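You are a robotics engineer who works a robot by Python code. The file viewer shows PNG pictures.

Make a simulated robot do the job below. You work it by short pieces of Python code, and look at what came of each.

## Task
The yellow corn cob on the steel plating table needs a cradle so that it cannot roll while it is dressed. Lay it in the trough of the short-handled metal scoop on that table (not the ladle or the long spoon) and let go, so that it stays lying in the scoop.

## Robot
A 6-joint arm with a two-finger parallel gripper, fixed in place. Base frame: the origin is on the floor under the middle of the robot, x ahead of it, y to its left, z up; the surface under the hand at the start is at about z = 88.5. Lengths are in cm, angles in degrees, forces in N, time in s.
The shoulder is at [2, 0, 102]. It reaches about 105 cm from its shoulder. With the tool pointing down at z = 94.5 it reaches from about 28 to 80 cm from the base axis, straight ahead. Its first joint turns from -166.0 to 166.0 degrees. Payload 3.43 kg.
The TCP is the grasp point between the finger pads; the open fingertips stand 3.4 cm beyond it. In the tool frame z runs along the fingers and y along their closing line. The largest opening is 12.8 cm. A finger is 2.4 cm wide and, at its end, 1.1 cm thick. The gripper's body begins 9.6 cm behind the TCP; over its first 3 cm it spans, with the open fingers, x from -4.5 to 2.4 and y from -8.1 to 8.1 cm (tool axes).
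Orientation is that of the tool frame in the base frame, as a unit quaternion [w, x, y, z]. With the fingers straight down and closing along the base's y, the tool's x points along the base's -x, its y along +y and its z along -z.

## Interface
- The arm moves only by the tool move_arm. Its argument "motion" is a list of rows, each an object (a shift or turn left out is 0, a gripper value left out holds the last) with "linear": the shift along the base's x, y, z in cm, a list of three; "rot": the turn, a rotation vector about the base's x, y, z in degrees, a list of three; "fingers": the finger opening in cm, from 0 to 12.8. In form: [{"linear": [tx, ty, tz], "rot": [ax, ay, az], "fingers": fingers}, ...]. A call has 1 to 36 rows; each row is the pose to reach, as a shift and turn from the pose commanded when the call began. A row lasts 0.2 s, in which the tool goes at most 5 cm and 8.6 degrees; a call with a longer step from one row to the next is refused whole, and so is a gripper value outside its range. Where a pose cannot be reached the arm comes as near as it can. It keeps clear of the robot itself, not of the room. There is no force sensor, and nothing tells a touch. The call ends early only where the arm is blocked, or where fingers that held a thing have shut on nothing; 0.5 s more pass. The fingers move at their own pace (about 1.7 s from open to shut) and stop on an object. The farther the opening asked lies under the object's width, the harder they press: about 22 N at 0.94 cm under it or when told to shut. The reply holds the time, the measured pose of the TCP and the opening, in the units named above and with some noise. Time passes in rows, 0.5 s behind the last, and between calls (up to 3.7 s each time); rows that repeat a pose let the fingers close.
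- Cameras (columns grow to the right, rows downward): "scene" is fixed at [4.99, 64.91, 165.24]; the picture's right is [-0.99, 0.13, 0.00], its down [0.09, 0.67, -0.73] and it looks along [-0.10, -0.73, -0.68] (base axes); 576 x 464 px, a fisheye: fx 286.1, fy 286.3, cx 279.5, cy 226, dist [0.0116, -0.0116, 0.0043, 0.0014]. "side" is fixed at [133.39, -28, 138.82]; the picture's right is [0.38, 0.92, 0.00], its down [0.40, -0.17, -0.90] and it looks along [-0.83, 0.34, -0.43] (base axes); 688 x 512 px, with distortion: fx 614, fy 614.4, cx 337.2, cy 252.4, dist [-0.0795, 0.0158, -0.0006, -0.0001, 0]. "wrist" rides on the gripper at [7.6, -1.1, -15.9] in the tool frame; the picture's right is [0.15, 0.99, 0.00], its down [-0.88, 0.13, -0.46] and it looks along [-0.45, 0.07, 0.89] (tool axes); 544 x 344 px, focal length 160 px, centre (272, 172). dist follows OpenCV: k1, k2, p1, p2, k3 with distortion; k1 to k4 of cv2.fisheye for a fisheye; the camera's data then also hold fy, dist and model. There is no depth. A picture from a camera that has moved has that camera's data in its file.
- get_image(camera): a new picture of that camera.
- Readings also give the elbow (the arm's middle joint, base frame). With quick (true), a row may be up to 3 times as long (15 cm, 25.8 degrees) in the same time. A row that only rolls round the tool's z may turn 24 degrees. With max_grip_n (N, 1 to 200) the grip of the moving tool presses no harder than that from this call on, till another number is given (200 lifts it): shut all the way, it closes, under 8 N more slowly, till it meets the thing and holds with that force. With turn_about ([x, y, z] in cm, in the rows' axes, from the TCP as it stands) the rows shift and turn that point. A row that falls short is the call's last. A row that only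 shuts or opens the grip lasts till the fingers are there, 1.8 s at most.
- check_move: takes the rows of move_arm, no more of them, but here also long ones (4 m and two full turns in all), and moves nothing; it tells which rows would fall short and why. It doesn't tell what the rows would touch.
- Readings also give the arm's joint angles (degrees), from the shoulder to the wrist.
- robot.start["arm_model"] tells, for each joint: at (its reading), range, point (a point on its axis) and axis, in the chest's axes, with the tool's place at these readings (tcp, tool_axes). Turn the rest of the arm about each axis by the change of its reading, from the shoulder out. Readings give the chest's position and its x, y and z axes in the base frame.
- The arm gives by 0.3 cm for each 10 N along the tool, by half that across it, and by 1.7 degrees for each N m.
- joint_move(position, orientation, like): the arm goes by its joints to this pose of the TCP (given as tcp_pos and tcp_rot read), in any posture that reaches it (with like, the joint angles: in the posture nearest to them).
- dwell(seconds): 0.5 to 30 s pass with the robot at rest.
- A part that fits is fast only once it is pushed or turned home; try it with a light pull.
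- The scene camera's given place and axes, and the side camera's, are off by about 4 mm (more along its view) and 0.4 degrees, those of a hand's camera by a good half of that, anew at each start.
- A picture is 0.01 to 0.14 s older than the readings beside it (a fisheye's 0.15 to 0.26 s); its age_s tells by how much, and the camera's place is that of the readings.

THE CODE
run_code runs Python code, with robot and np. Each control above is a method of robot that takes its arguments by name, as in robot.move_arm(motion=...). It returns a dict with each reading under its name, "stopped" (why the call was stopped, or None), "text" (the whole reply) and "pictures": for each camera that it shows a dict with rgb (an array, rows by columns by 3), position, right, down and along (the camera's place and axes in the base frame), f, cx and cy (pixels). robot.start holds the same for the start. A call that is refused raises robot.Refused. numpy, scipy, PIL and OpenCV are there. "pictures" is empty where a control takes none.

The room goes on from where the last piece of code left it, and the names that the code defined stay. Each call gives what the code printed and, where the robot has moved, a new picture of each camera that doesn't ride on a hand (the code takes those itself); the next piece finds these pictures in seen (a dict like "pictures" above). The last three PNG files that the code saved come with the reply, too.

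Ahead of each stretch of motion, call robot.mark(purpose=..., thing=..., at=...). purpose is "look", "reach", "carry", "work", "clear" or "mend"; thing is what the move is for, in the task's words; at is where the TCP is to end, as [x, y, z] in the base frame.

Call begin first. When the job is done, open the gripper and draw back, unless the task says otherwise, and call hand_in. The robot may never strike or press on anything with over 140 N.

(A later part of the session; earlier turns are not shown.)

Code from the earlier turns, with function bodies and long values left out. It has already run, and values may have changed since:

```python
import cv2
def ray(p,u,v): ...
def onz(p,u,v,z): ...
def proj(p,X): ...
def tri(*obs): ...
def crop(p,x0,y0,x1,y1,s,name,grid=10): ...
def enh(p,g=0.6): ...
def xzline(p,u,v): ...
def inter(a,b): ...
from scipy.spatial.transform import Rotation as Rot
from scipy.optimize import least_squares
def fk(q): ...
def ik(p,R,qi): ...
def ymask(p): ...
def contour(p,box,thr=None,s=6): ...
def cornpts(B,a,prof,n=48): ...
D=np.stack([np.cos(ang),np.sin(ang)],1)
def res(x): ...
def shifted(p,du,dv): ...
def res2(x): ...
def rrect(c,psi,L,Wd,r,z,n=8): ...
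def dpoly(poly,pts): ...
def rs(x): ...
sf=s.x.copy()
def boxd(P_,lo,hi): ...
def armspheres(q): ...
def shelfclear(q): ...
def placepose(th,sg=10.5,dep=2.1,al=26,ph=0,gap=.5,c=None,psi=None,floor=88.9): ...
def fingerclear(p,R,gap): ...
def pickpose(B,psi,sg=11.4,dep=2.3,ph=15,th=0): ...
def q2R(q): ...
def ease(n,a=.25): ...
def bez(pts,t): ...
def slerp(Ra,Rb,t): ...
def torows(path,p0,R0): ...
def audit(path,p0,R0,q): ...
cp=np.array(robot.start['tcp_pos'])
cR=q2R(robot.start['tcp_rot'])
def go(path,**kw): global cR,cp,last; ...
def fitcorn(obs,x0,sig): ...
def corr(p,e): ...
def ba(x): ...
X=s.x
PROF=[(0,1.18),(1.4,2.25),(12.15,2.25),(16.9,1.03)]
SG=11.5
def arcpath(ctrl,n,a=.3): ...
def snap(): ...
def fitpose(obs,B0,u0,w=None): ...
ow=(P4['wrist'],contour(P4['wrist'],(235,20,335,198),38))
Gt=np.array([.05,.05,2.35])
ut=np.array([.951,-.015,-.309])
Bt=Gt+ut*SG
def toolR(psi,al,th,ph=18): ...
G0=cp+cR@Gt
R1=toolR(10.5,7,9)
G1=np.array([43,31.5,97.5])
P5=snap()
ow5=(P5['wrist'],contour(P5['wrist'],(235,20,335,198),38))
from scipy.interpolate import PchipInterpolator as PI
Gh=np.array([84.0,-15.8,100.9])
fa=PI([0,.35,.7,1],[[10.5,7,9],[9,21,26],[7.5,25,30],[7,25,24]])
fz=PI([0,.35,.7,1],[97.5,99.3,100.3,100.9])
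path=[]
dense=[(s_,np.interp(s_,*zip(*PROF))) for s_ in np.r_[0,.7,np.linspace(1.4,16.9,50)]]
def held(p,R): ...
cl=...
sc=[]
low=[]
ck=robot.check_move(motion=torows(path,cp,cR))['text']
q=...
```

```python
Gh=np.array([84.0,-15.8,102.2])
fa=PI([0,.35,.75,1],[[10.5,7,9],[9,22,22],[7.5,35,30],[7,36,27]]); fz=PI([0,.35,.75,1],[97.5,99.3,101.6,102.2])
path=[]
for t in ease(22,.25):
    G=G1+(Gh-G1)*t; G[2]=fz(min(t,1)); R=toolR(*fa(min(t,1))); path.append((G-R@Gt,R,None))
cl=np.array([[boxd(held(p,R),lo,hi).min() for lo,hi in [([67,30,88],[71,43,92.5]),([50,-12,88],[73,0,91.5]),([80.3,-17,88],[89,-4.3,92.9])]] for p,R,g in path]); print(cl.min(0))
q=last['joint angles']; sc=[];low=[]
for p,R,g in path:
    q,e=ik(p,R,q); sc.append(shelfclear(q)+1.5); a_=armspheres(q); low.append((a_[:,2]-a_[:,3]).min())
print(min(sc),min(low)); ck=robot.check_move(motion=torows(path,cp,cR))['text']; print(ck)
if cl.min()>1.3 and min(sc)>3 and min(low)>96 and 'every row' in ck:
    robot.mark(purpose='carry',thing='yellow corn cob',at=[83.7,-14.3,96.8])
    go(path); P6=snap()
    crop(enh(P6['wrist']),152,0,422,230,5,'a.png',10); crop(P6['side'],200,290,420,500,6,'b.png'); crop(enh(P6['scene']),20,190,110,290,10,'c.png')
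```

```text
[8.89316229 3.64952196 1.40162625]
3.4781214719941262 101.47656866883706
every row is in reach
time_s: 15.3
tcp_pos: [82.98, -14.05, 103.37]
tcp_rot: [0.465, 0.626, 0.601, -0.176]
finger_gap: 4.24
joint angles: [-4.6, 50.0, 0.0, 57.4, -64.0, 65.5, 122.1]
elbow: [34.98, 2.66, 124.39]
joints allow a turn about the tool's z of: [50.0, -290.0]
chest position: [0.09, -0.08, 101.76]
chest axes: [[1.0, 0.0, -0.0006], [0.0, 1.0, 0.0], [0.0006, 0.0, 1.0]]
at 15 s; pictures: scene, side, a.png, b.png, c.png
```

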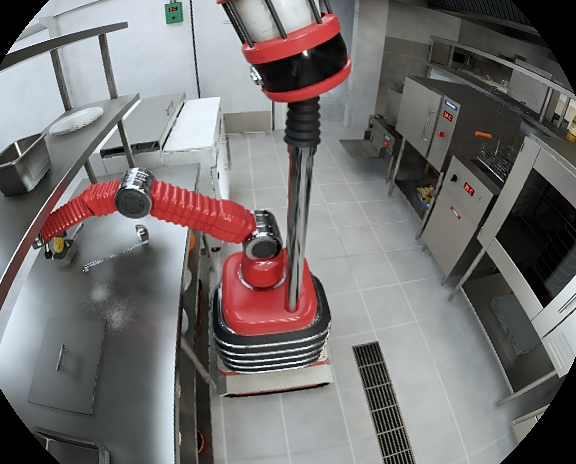

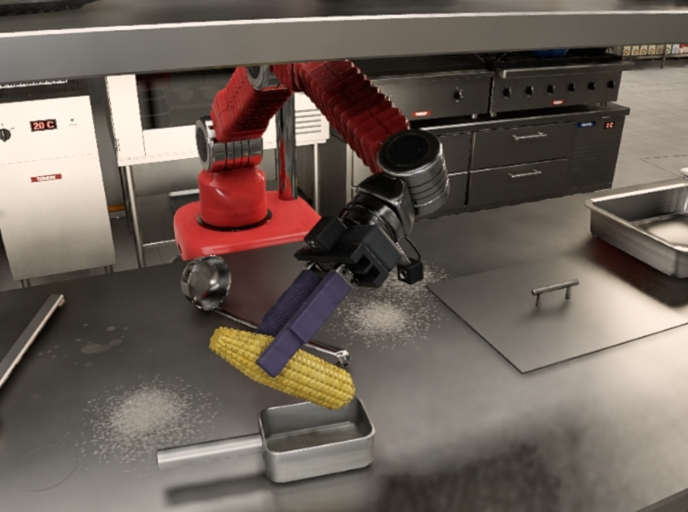

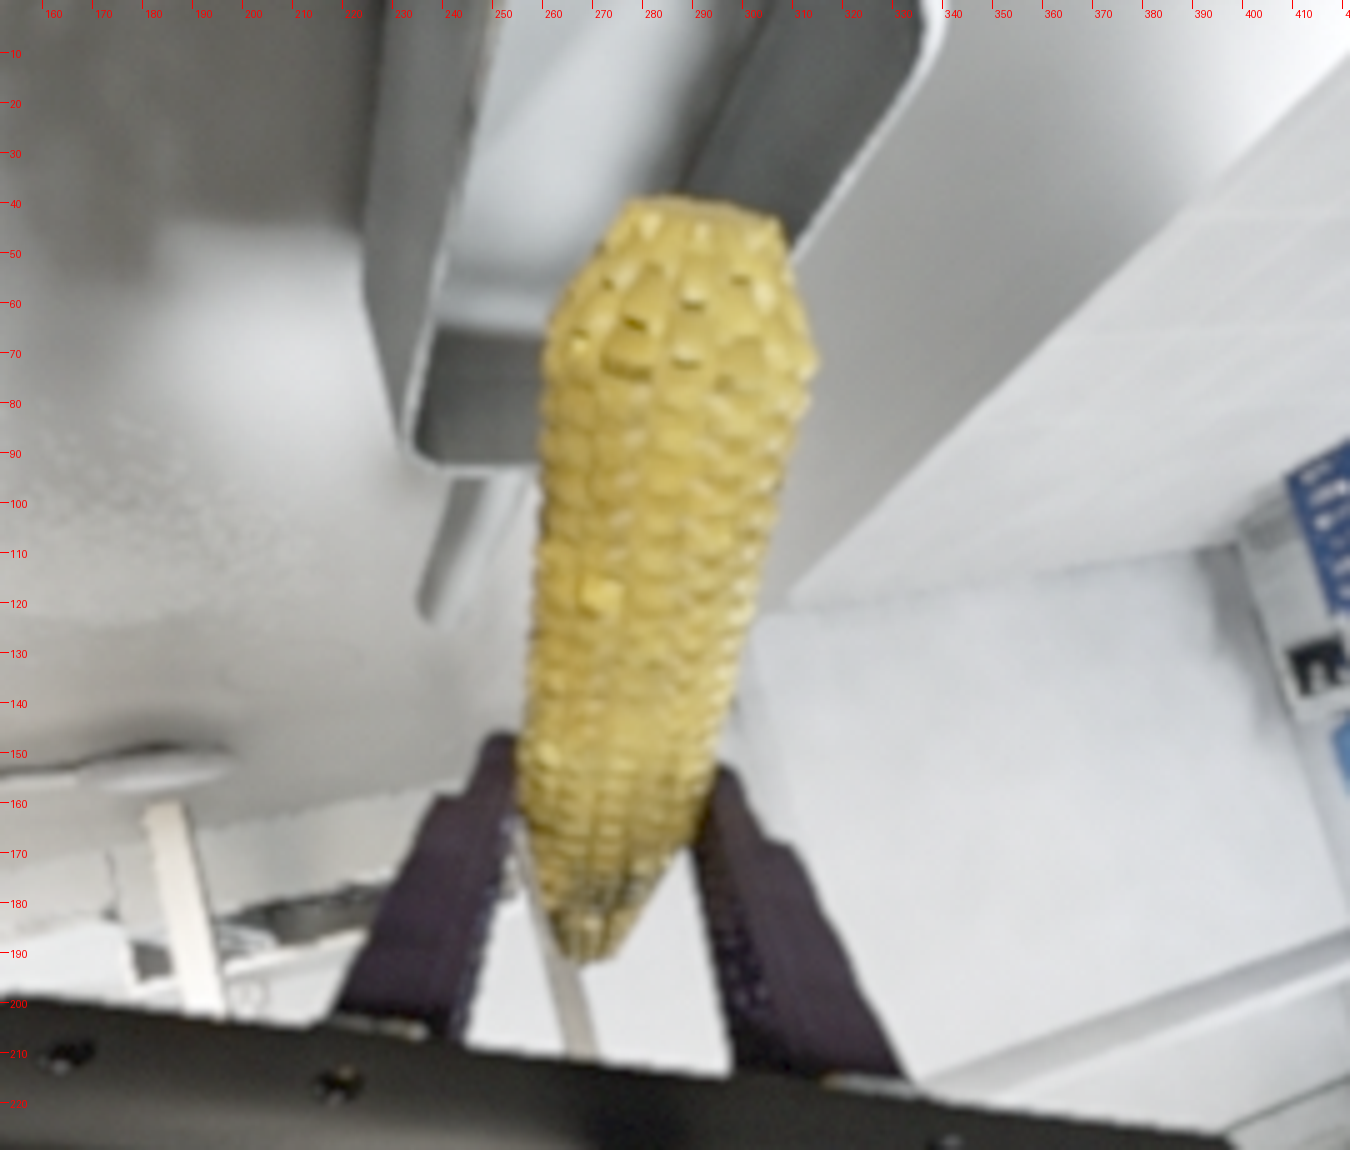

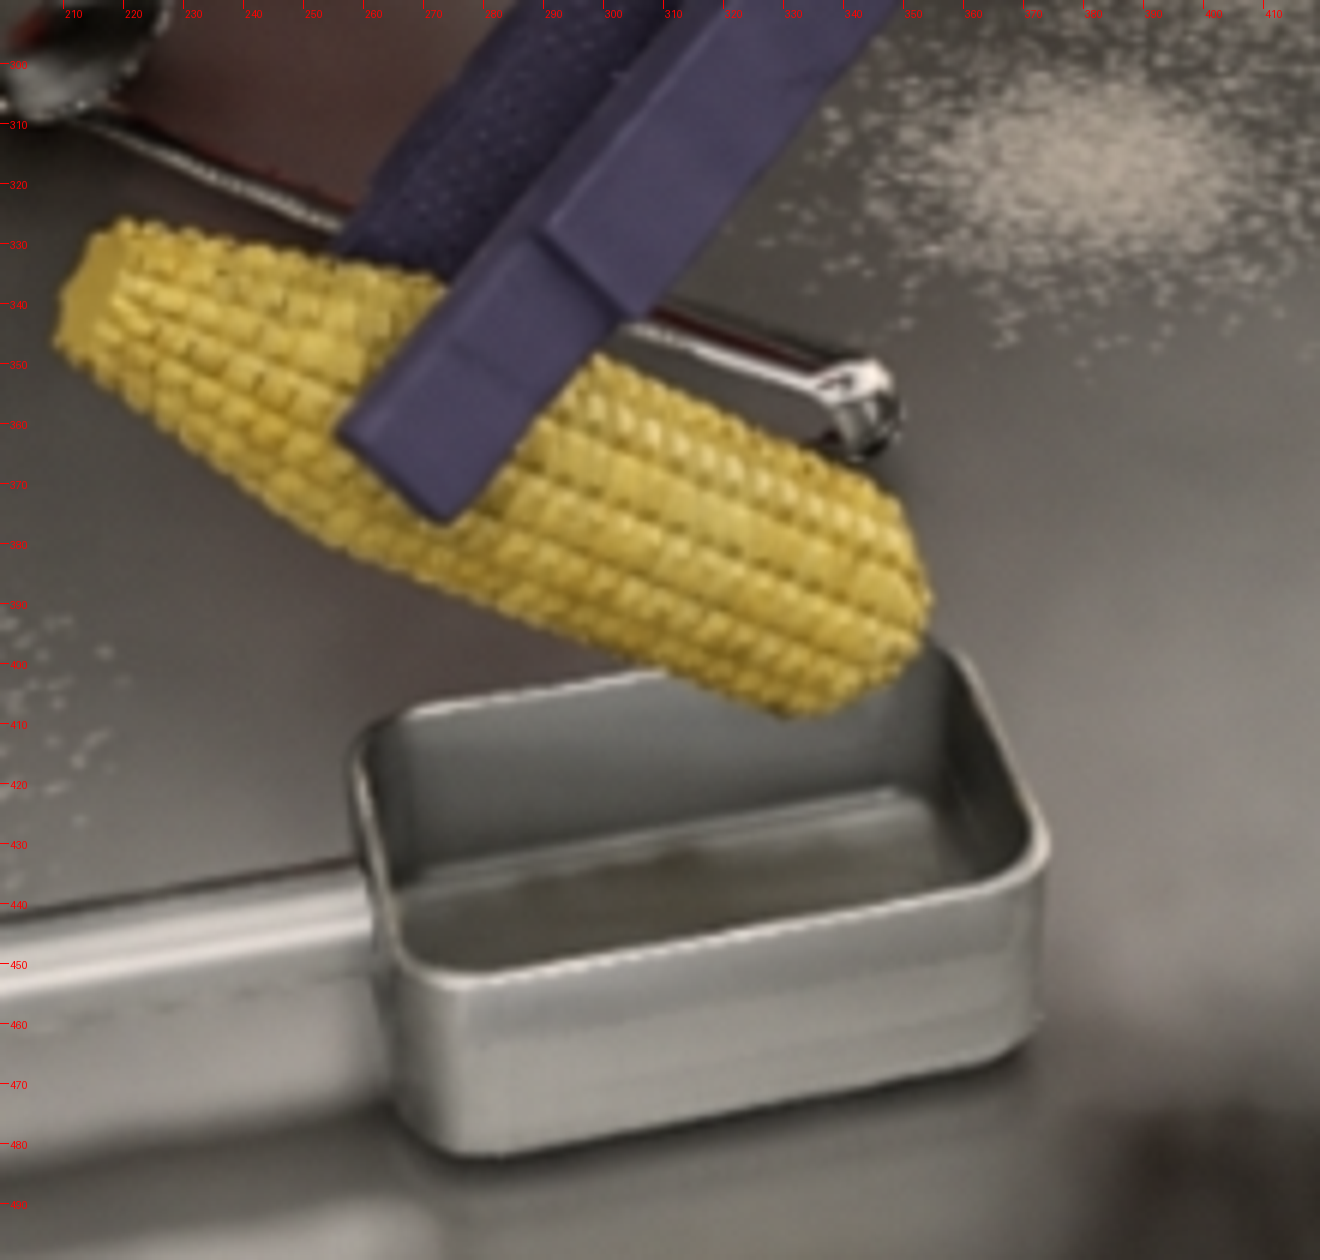

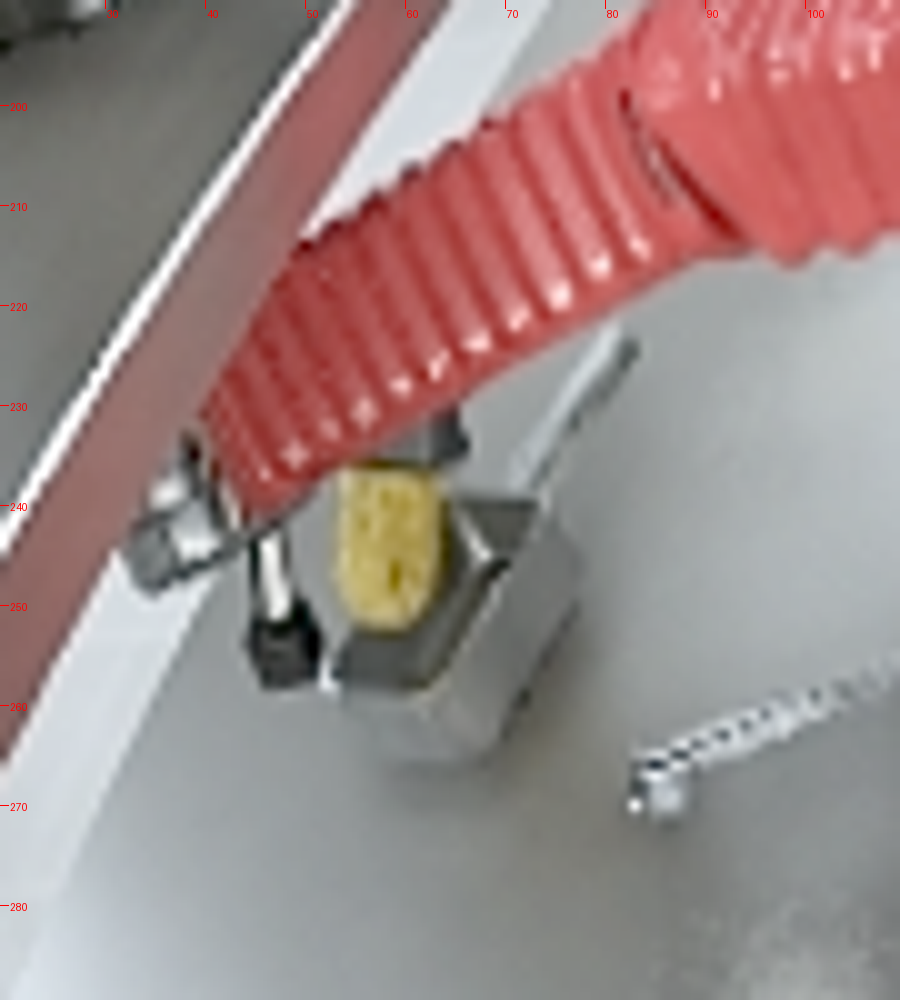

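```python
Rw={c:robot.get_image(camera=c)['pictures'][c] for c in ['scene','side','wrist']}
tp=np.array(last['tcp_pos']); tR=q2R(last['tcp_rot']); print(cp-tp,Rot.from_matrix(cR@tR.T).as_rotvec(degrees=True))
cW=contour(Rw['wrist'],(235,20,335,198),38)
def allcont(p,box,thr,s=6):
    x0,y0,x1,y1=box
    im=cv2.resize(p['rgb'][y0:y1,x0:x1].astype(np.float32),None,fx=s,fy=s,interpolation=cv2.INTER_CUBIC)
    m=((np.minimum(im[...,0],im[...,1])-im[...,2])>thr).astype(np.uint8)
    cs,_=cv2.findContours(m,cv2.RETR_EXTERNAL,cv2.CHAIN_APPROX_NONE)
    c=np.concatenate([c[:,0] for c in cs if cv2.contourArea(c)>36*80]).astype(float)
    return (c+.5)/s-.5+[x0,y0]
cS=allcont(Rw['side'],(200,310,370,420),36)
rimW=[(250.5,3),(246.5,22),(240.5,50),(236,70),(233.3,85),(235.5,91.7),(242,93.6),(254,93.8),(311.7,50),(323,33),(335,15.5),(338.5,7),(337.5,1)]
botW=[(228.3,3),(226,30),(224.5,50)]
flW=[(245,64.7),(257,65.5),(290,33),(300,9)]; flS=[(280,433),(310,427.5),(340,422)]
def ba2(x):
    out=[ba(x[:44])]; E_={'side':x[:6],'scene':x[6:12],'wrist':x[12:18]}
    w=corr(Rw['wrist'],E_['wrist']); w['position']=w['position']+x[50:53]; s_=corr(Rw['side'],E_['side'])
    y=x[31:38]; rim=rrect(y[:2],*y[2:7]); bot=rrect(y[:2],*y[2:6],x[18]); fl=rrect(y[:2],y[2],y[3]-.2,y[4]-.2,y[5],x[49])
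    out+=[dpoly(proj(w,rim),rimW),dpoly(proj(w,bot),botW)/2,dpoly(proj(w,fl),flW)/1.5,dpoly(proj(s_,fl),flS)/1.5,x[50:53]/.1]
    u=np.array([np.sin(x[47])*np.cos(x[48]),np.cos(x[47])*np.cos(x[48]),-np.sin(x[48])]); L,R,r0,r1,sa,sb=x[19:25]
    pts=cornpts(x[44:47],-u,[(0,r0),(sa,R),(sb,R),(L,r1)])
    for p,c in [(w,cW),(s_,cS)]: out.append(((proj(p,pts)@D.T).max(0)-(c@D.T).max(0))/2.5)
    out.append((proj(s_,[tp+x[50:53]+tR@[1.2,3.25,3.4],tp+x[50:53]+tR@[-1.2,3.25,3.4]])-[(274,377),(257.5,363)]).ravel()/1.5)
    return np.concatenate(out)
s=least_squares(ba2,np.r_[X,tp+tR@Bt,.12,.63,88.8,0,0,0]); X2=s.x; sd=np.sqrt(np.diag(np.linalg.inv(s.jac.T@s.jac)))
print(X2[:18].reshape(3,6).round(2),'zt',X2[18].round(2),'shape',X2[19:25].round(2)); print('scoop',X2[31:38].round(2),np.degrees(X2[33]),'floor',X2[49].round(2),sd[31:38].round(2))
u2=np.array([np.sin(X2[47])*np.cos(X2[48]),np.cos(X2[47])*np.cos(X2[48]),-np.sin(X2[48])])
print('B',X2[44:47].round(2),(tp+tR@Bt).round(2),np.degrees(X2[47:49]),X2[50:].round(2),s.cost)
print('in tool',((X2[44:47]-X2[50:]-u2*SG-tp)@tR).round(2),(u2@tR).round(3))
```

```text
[0.17064041 0.08144696 0.03494411] [-0.20226659  0.16821156  0.02751857]
[[ 0.16  0.86 -0.49  0.17  0.01 -0.02]
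 [-0.01 -0.06  0.6   0.06  0.15 -0.18]
 [ 0.08  0.12 -0.47 -0.19 -0.12 -0.01]] zt 88.65 shape [16.94  2.25  1.18  0.83  1.49 12.5 ]
scoop [ 85.24 -10.66   0.14  11.73   7.37   1.47  92.91] 7.860688622701196 floor 88.87 [0.1  0.1  0.01 0.09 0.07 0.14 0.09]
B [84.92 -6.52 95.4 ] [84.83 -6.65 95.37] [ 6.48462586 34.23385756] [-0.11  0.1   0.07] 104.05642386941037
in tool [0.25 0.   2.73] [ 0.942  0.004 -0.336]
at 15 s; pictures: none, as the robot has not moved
```

```python
from PIL import ImageDraw
def overlay(p,box,s,name,polys):
    im=crop(p,*box,s,name); d=ImageDraw.Draw(im)
    for pts,col,hull in polys:
        q=(proj(p,pts)-box[:2]+.5)*s
        if hull: q=cv2.convexHull(q.astype(np.float32))[:,0]
        d.line([tuple(v) for v in np.r_[q,q[:1]]],fill=col)
    im.save(name)
def ba3(x):
    r=ba2(x); return r
r=ba2(X2); n=len(ba(X2[:44])); print('old part',(r[:n]**2).sum()/2); k=n
for nm,m in [('rimW',13),('botW',3),('flW',4),('flS',3),('dp',3),('cW',72),('cS',72),('fing',4)]:
    print(nm,round((r[k:k+m]**2).sum()/2,1),r[k:k+m].round(1) if m<20 else ''); k+=m
E2={'side':X2[:6],'scene':X2[6:12],'wrist':X2[12:18]}
y=X2[31:38]; L,R,r0,r1,sa,sb=X2[19:25]
polys=[(rrect(y[:2],*y[2:7]),'lime',0),(rrect(y[:2],*y[2:6],X2[49]),'cyan',0),(cornpts(X2[44:47],-u2,[(0,r0),(sa,R),(sb,R),(L,r1)]),'red',1)]
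w=corr(Rw['wrist'],E2['wrist']); w['position']=w['position']+X2[50:]
overlay(enh(w),(182,0,382,210),5,'a.png',polys); overlay(corr(Rw['side'],E2['side']),(200,310,400,490),6,'b.png',polys); overlay(enh(corr(Rw['scene'],E2['scene'])),(40,220,90,275),14,'c.png',polys)
```

```text
old part 42.87476083964523
rimW 2.9 [0.3 0.2 0.1 0.3 0.2 0.8 1.  1.3 0.6 0.4 0.7 1.1 0.2]
botW 0.7 [1.  0.6 0.3]
flW 1.8 [0.3 0.4 0.6 1.7]
flS 0.4 [0.3 0.5 0.7]
dp 1.4 [-1.1  1.   0.7]
cW 36.6 
cS 13.2 
fing 4.2 [ 0.2 -1.5  0.  -2.5]
at 15 s; pictures: a.png, b.png, c.png
```

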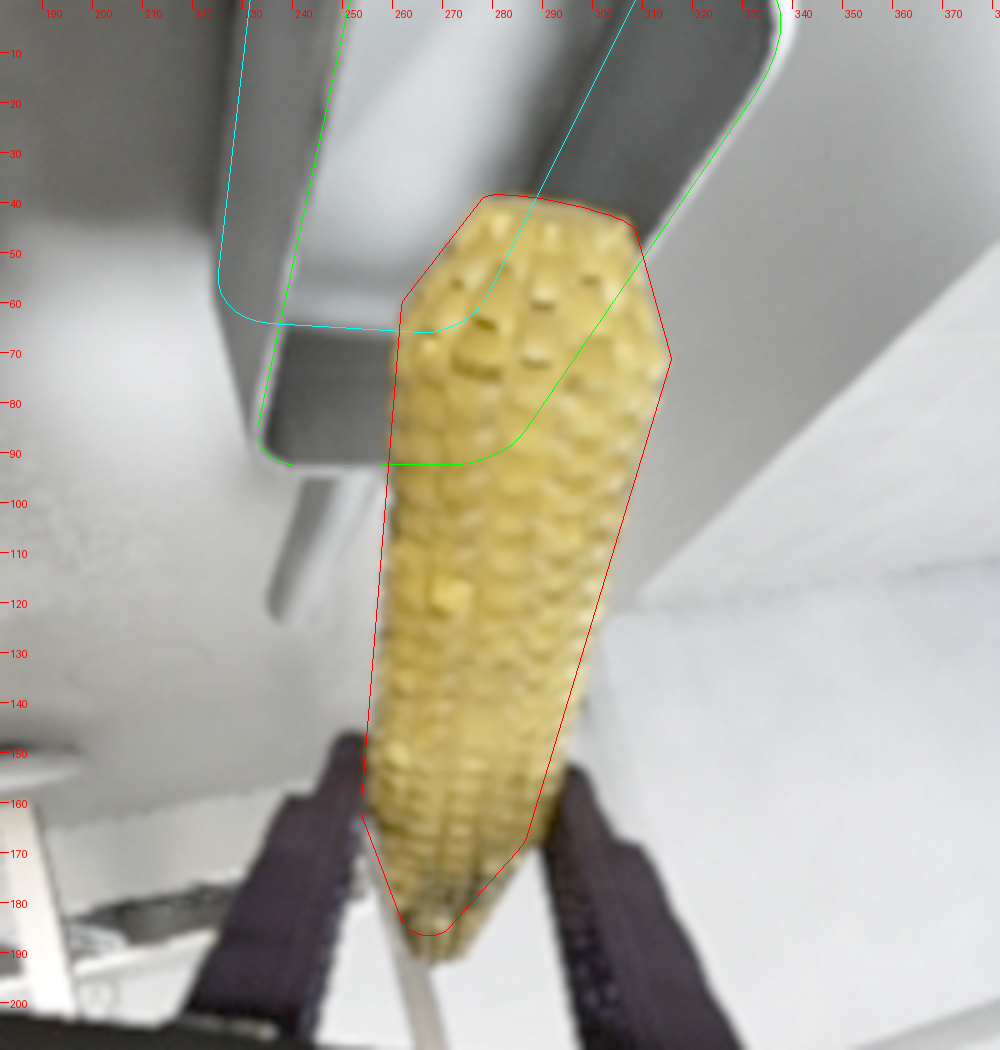

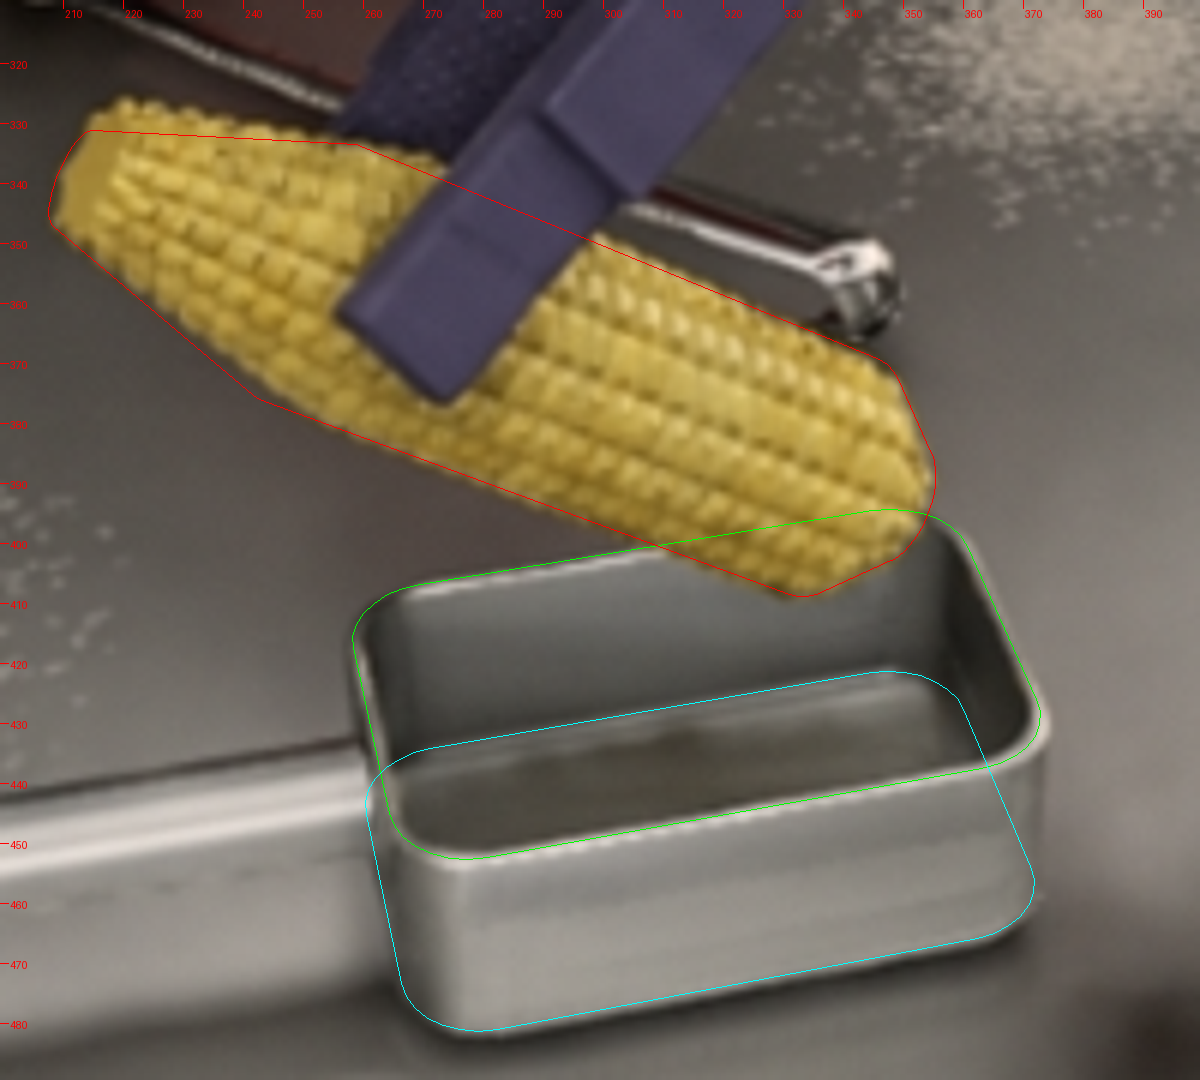

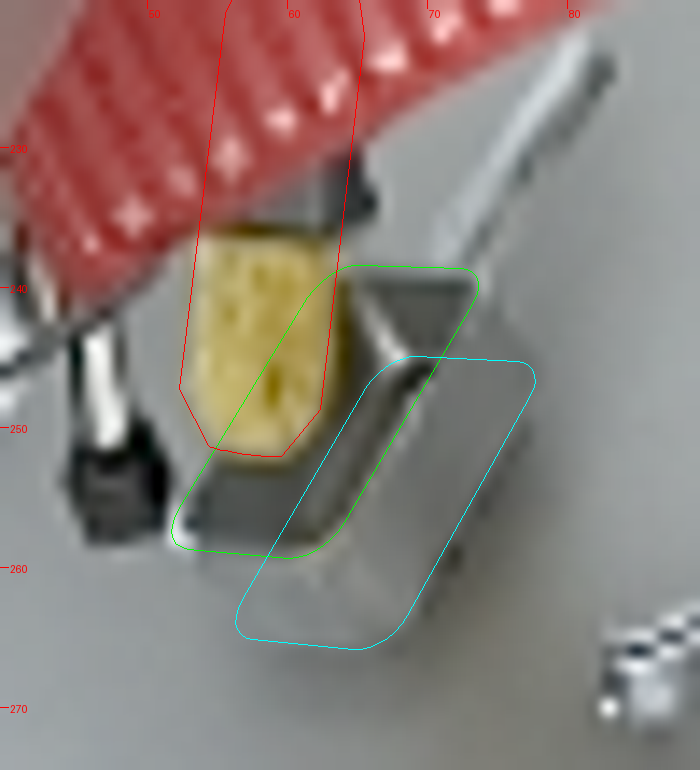

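```python
cW=ow5[1]
s=least_squares(ba2,np.r_[X,tp+tR@Bt,.12,.63,88.8,0,0,0]); X2=s.x; sd=np.sqrt(np.diag(np.linalg.inv(s.jac.T@s.jac)))
print(X2[:18].reshape(3,6).round(2),'zt',X2[18].round(2),'shape',X2[19:25].round(2)); print('scoop',X2[31:38].round(2),np.degrees(X2[33]),'floor',X2[49].round(2),sd[31:38].round(2))
u2=np.array([np.sin(X2[47])*np.cos(X2[48]),np.cos(X2[47])*np.cos(X2[48]),-np.sin(X2[48])])
print('B',X2[44:47].round(2),(tp+tR@Bt).round(2),np.degrees(X2[47:49]),X2[50:].round(2),s.cost)
print('in tool',((X2[44:47]-X2[50:]-u2*SG-tp)@tR).round(2),(u2@tR).round(3))
E2={'side':X2[:6],'scene':X2[6:12],'wrist':X2[12:18]}
y=X2[31:38]; L,R,r0,r1,sa,sb=X2[19:25]
polys=[(rrect(y[:2],*y[2:7]),'lime',0),(rrect(y[:2],*y[2:6],X2[49]),'cyan',0),(cornpts(X2[44:47],-u2,[(0,r0),(sa,R),(sb,R),(L,r1)]),'red',1)]
w=corr(Rw['wrist'],E2['wrist']); w['position']=w['position']+X2[50:]
overlay(enh(w),(182,0,382,210),4,'a.png',polys); overlay(corr(Rw['side'],E2['side']),(200,310,400,490),5,'b.png',polys); overlay(enh(corr(Rw['scene'],E2['scene'])),(40,220,90,275),12,'c.png',polys)
```

```text
[[ 0.26  0.52 -0.42 -0.03 -0.08  0.1 ]
 [-0.02 -0.1   0.6   0.1   0.18 -0.26]
 [ 0.08  0.06 -0.21 -0.08 -0.11 -0.05]] zt 88.55 shape [16.94  2.21  1.16  1.08  1.38 12.21]
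scoop [ 85.13 -10.64   0.14  11.72   7.2    1.5   92.94] 7.985554930579273 floor 88.94 [0.1  0.1  0.01 0.1  0.07 0.14 0.09]
B [84.69 -6.56 95.32] [84.83 -6.65 95.37] [ 5.11682683 36.38158841] [-0.11  0.03 -0.08] 35.24404182392317
in tool [0.08 0.21 2.31] [ 0.95  -0.03  -0.312]
at 15 s; pictures: a.png, b.png, c.png
```

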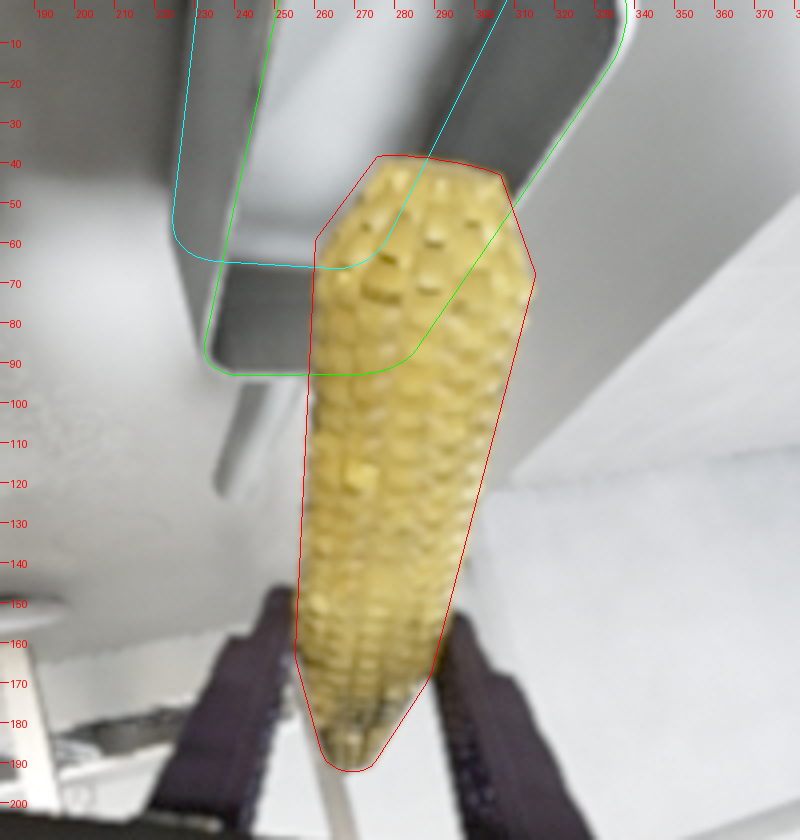

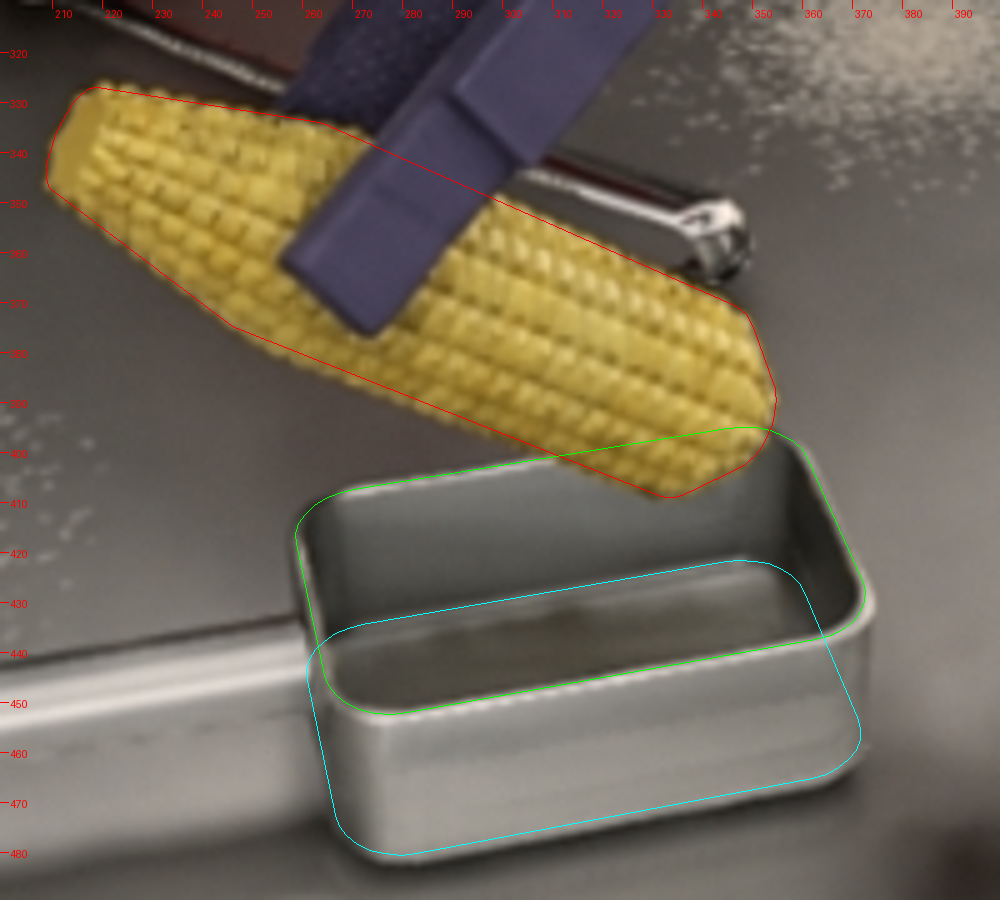

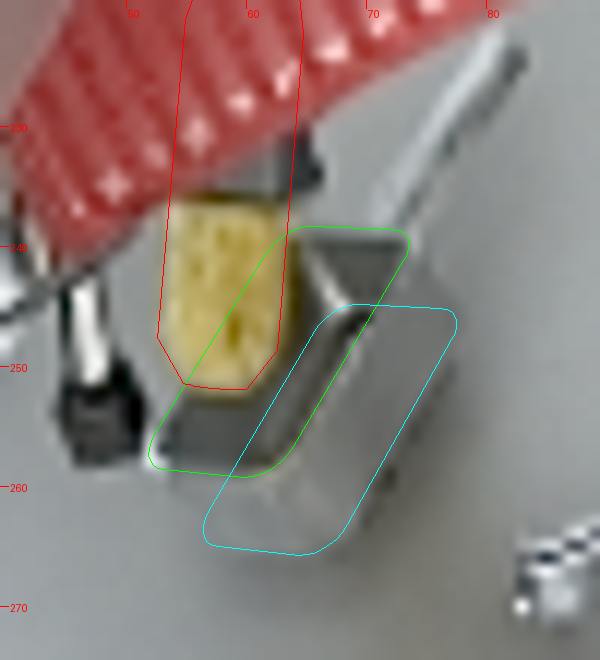

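```python
E=E2; sf[:7]=X2[31:38]; FL=X2[49]
Gt=np.array([.08,.12,2.31]); ut=np.array([.95,-.022,-.312]); ut/=np.linalg.norm(ut); Bt=Gt+ut*SG
av=np.array([np.sin(sf[2]),np.cos(sf[2]),0]); bv=np.array([av[1],-av[0],0]); c3=np.r_[sf[:2],0]
rim=rrect(sf[:2],*sf[2:7]); rim=np.concatenate([rim+t*(np.roll(rim,-1,0)-rim) for t in np.linspace(0,1,30)])
def clear(B,u):
    pts=cornpts(B,-u,dense); ins=pts[pts[:,2]<sf[6]+.3]-c3
    s_=(B-rim)@u; d=np.linalg.norm(rim-(B-np.outer(s_,u)),axis=1)-np.interp(s_,*zip(*PROF)); m=((rim-c3)@av<-4.5)
    if len(ins)==0: return [9,9,9,round(pts[:,2].min()-FL,2),round(d[m].min(),2)]
    return np.round([sf[3]/2-.12-(ins@av).max(),sf[4]/2-.12-(ins@bv).max(),sf[4]/2-.12+(ins@bv).min(),pts[:,2].min()-FL,d[m].min()],2).tolist()
def final(al,th=14.5,gap=.4,h=.15,lat=.15):
    R=toolR(8,al,th); p=np.array([84.,-14,97]); pts=held(p,R)-c3
    p+=av*(sf[3]/2-.12-gap-(pts@av).max()); p+=bv*(lat-(p+R@Gt-c3)@bv); p[2]+=FL+h-pts[:,2].min()
    return p,R
for al in (24,25,26,27):
    p,R=final(al); print(al,p.round(2),clear(p+R@Bt,R@ut),[float(fingerclear(p,R,g).round(2)) for g in(4.3,5.3,6.3)])
pf,Rf=final(25.8); Bf=pf+Rf@Bt; B0=cp+cR@Bt
path=[]
for B,t in arcpath([B0,Bf+[0,-.5,5],Bf+[0,-.2,2.5],Bf],10,.35):
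    R=slerp(cR,Rf,t); path.append((B-R@Bt,R,None)); print(clear(B,R@ut))
audit(path,cp,cR,last['joint angles']); print(robot.check_move(motion=torows(path,cp,cR))['text'])
```

```text
24 [ 84.03 -14.72  96.96] [0.4, 1.19, 1.16, 0.15, -0.03] [0.11, 0.11, 0.12]
25 [ 84.04 -14.62  97.07] [0.4, 1.2, 1.16, 0.15, 0.12] [0.23, 0.23, 0.23]
26 [ 84.05 -14.53  97.19] [0.4, 1.2, 1.16, 0.15, 0.26] [0.35, 0.35, 0.35]
27 [ 84.07 -14.43  97.3 ] [0.4, 1.2, 1.16, 0.15, 0.4] [0.49, 0.48, 0.48]
[9, 9, 9, np.float64(5.44), np.float64(5.47)]
[9, 9, 9, np.float64(5.1), np.float64(5.32)]
[9, 9, 9, np.float64(4.45), np.float64(4.74)]
[1.6, 1.94, 1.84, 3.71, 4.03]
[1.04, 1.44, 1.37, 2.96, 3.28]
[0.6, 1.27, 1.19, 2.21, 2.5]
[0.46, 1.23, 1.18, 1.46, 1.7]
[0.43, 1.21, 1.17, 0.78, 0.95]
[0.41, 1.2, 1.16, 0.32, 0.42]
[0.4, 1.2, 1.16, 0.15, 0.23]
[ 83.3 -14.  103.4] step 0.2 0.5 [ -5.  51.   0.  55. -63.  66. 121.] 0.0 shelf 2.8
[ 83.6 -14.  102.9] step 0.5 1.4 [ -5.  53.   0.  53. -61.  67. 119.] 0.0 shelf 3.2
[ 83.8 -14.  102.2] step 0.8 2.0 [ -4.  54.   0.  50. -59.  69. 117.] 0.0 shelf 3.7
[ 83.9 -14.1 101.3] step 0.9 2.2 [ -4.  56.   0.  47. -57.  70. 115.] 0.0 shelf 4.3
[ 84.  -14.2 100.5] step 0.9 2.2 [ -4.  58.   0.  43. -54.  72. 113.] 0.0 shelf 5.0
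[ 84.  -14.3  99.6] step 0.9 2.2 [ -3.  60.   0.  40. -52.  74. 111.] 0.0 shelf 5.8
[ 84.  -14.4  98.7] step 0.9 2.2 [ -3.  62.   0.  36. -50.  76. 109.] 0.0 shelf 6.8
[ 84.1 -14.5  97.9] step 0.8 2.0 [ -3.  64.   0.  32. -48.  78. 107.] 0.0 shelf 7.9
[ 84.1 -14.5  97.4] step 0.6 1.4 [ -2.  66.   0.  29. -47.  80. 106.] 0.0 shelf 8.7
[ 84.1 -14.5  97.2] step 0.2 0.5 [ -2.  67.   0.  28. -46.  80. 105.] 0.0 shelf 8.7
every row is in reach
at 15 s; pictures: scene, side
```

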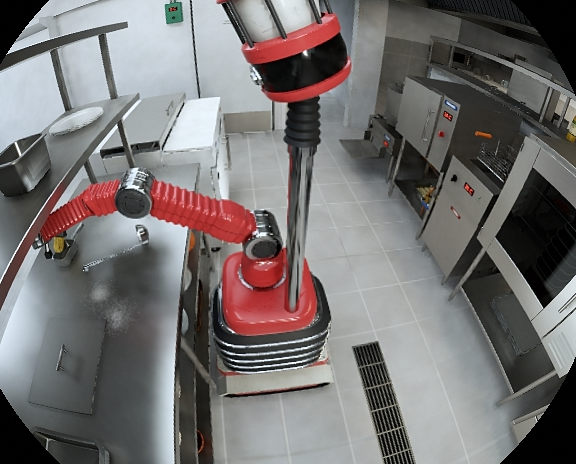

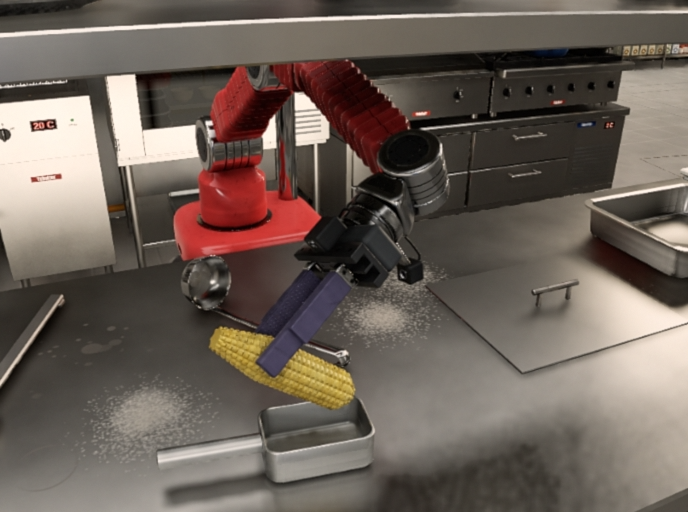

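```python
robot.mark(purpose='carry',thing='yellow corn cob',at=pf.round(1).tolist())
go(path); P7=snap()
tp=np.array(last['tcp_pos']); tR=q2R(last['tcp_rot']); print(cp-tp,clear(tp+tR@Bt,tR@ut),fingerclear(tp,tR,5.5))
polys=[(rrect(sf[:2],*sf[2:7]),'lime',0),(rrect(sf[:2],*sf[2:6],FL),'cyan',0),(held(tp,tR),'red',1)]
overlay(enh(P7['wrist']),(182,0,382,210),5,'a.png',polys); overlay(P7['side'],(200,330,400,500),6,'b.png',polys); crop(P7['side'],200,330,400,500,6,'c.png')
```

```text
time_s: 17.9
tcp_pos: [84.1, -14.85, 97.21]
tcp_rot: [0.337, 0.691, 0.608, -0.198]
finger_gap: 4.24
joint angles: [-2.2, 66.7, 0.0, 27.8, -46.2, 80.4, 105.4]
elbow: [40.18, 1.63, 114.01]
joints allow a turn about the tool's z of: [60.0, -270.0]
chest position: [0.09, -0.08, 101.76]
chest axes: [[1.0, 0.0, -0.0006], [0.0, 1.0, 0.0], [0.0006, 0.0, 1.0]]
[-0.04993292  0.30449512 -0.04305083] [0.7, 1.08, 1.3, 0.19, 0.14] 0.4738071774588108
at 18 s; pictures: scene, side, a.png, b.png, c.png
```

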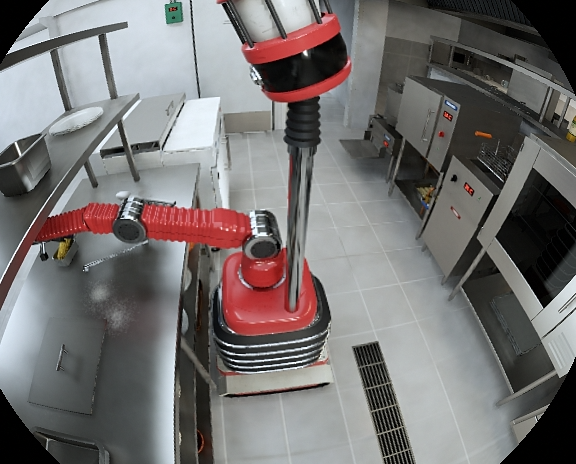

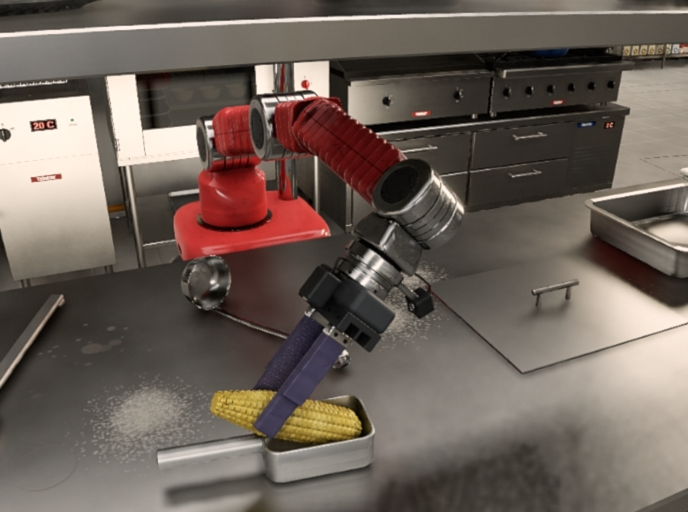

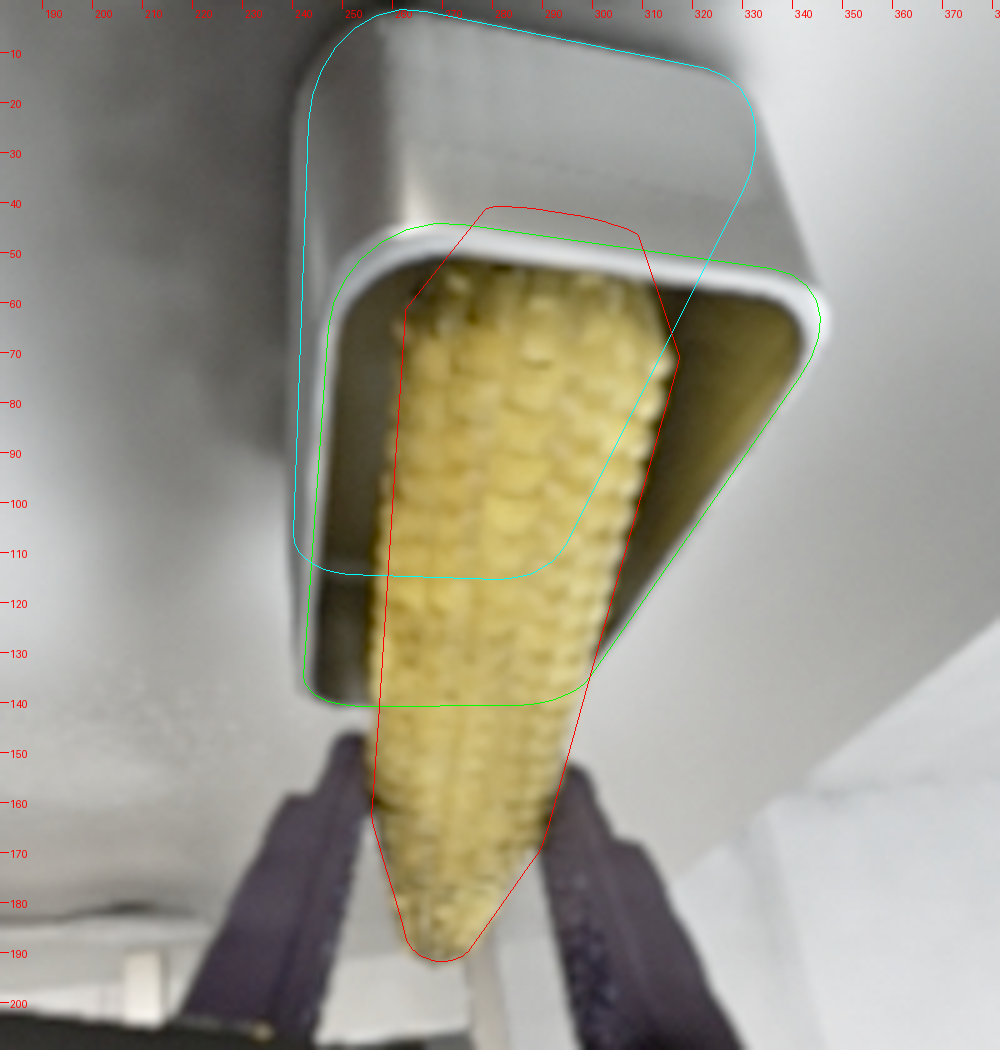

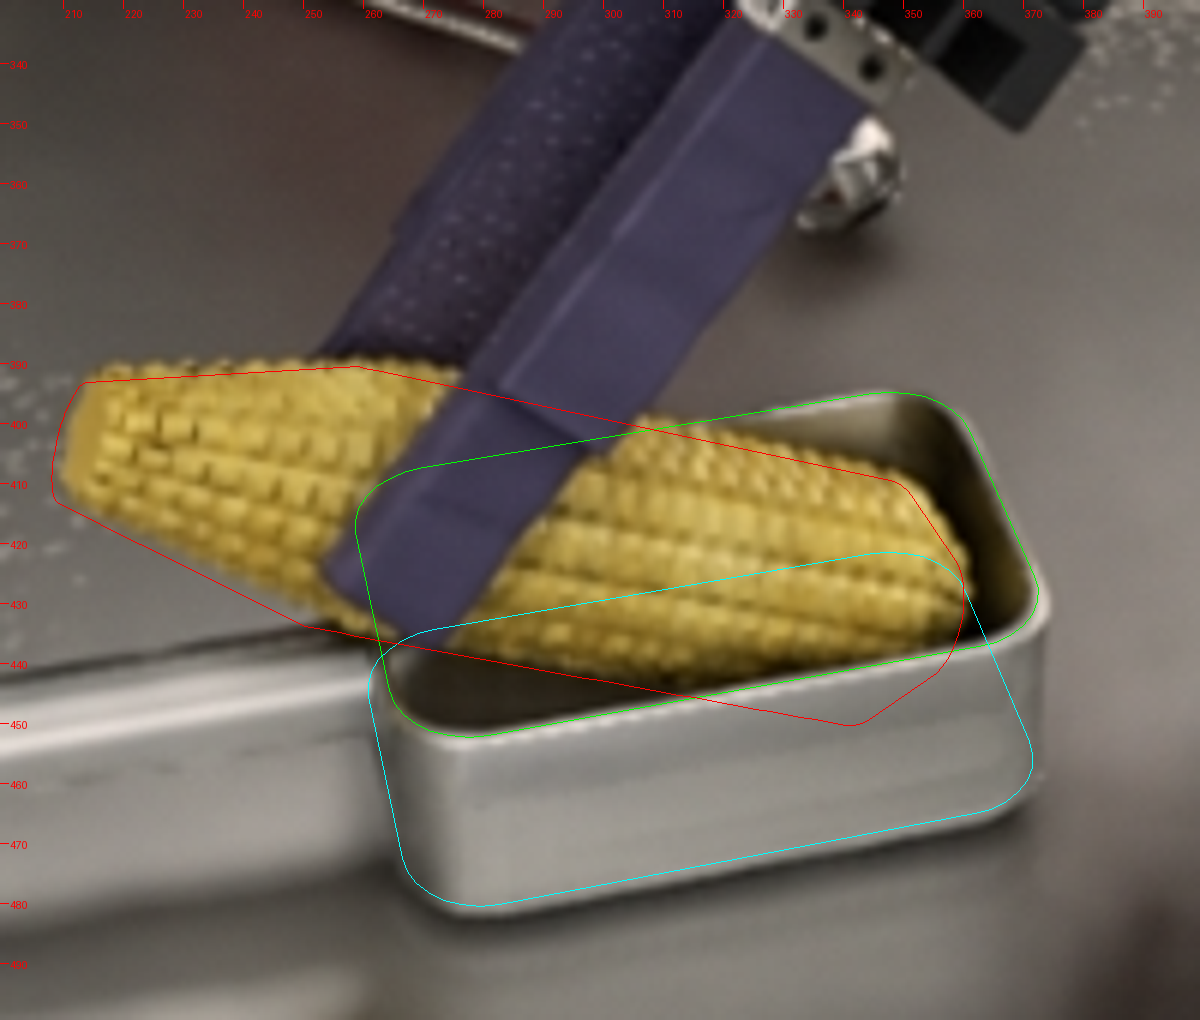

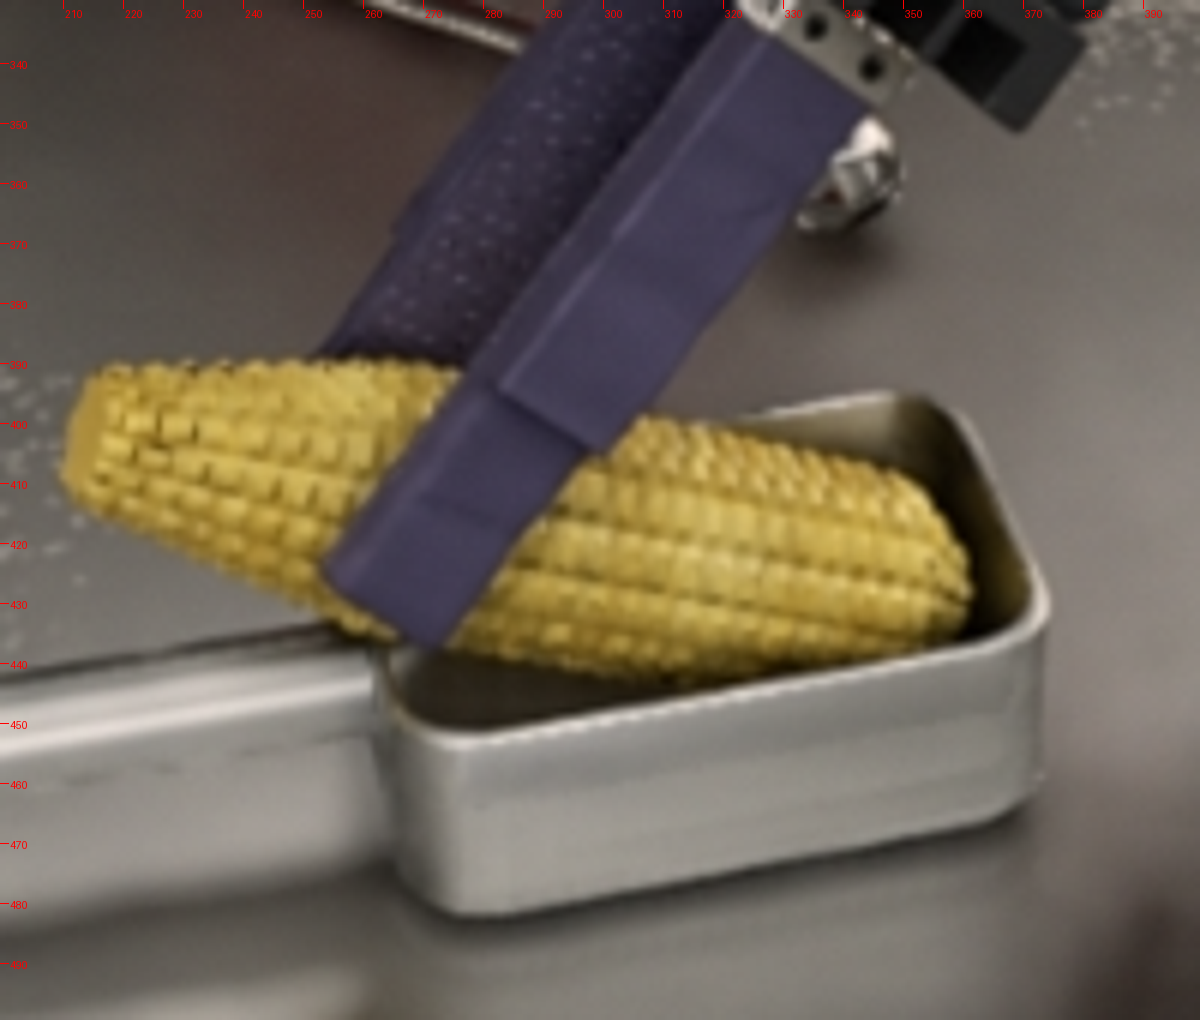

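```python
ps=cp+av*.15+[0,0,-.25]
robot.mark(purpose='carry',thing='yellow corn cob',at=ps.round(1).tolist())
go([(ps,cR,None)])
robot.mark(purpose='clear',thing='yellow corn cob',at=ps.round(1).tolist())
go([(ps,cR,4.8),(ps,cR,6.4)]); P8=snap()
crop(enh(P8['wrist']),182,0,382,210,5,'a.png'); crop(P8['side'],200,330,400,500,6,'c.png')
```

```text
time_s: 18.5
tcp_pos: [84.01, -14.53, 97.03]
tcp_rot: [0.339, 0.689, 0.609, -0.198]
finger_gap: 4.24
joint angles: [-2.4, 66.7, 0.0, 28.1, -46.4, 80.3, 105.7]
elbow: [40.06, 1.55, 114.15]
joints allow a turn about the tool's z of: [60.0, -270.0]
chest position: [0.08, -0.07, 101.76]
chest axes: [[1.0, 0.0, -0.0004], [0.0, 1.0, -0.0001], [0.0004, 0.0001, 1.0]]
time_s: 19.6
tcp_pos: [84.03, -14.63, 97.0]
tcp_rot: [0.34, 0.688, 0.609, -0.2]
finger_gap: 6.36
joint angles: [-2.3, 66.8, 0.0, 28.1, -46.5, 80.3, 105.6]
elbow: [40.33, 1.67, 114.01]
joints allow a turn about the tool's z of: [60.0, -270.0]
chest position: [0.09, -0.08, 101.76]
chest axes: [[1.0, 0.0, -0.0005], [0.0, 1.0, 0.0], [0.0005, 0.0, 1.0]]
at 20 s; pictures: scene, side, a.png, c.png
```

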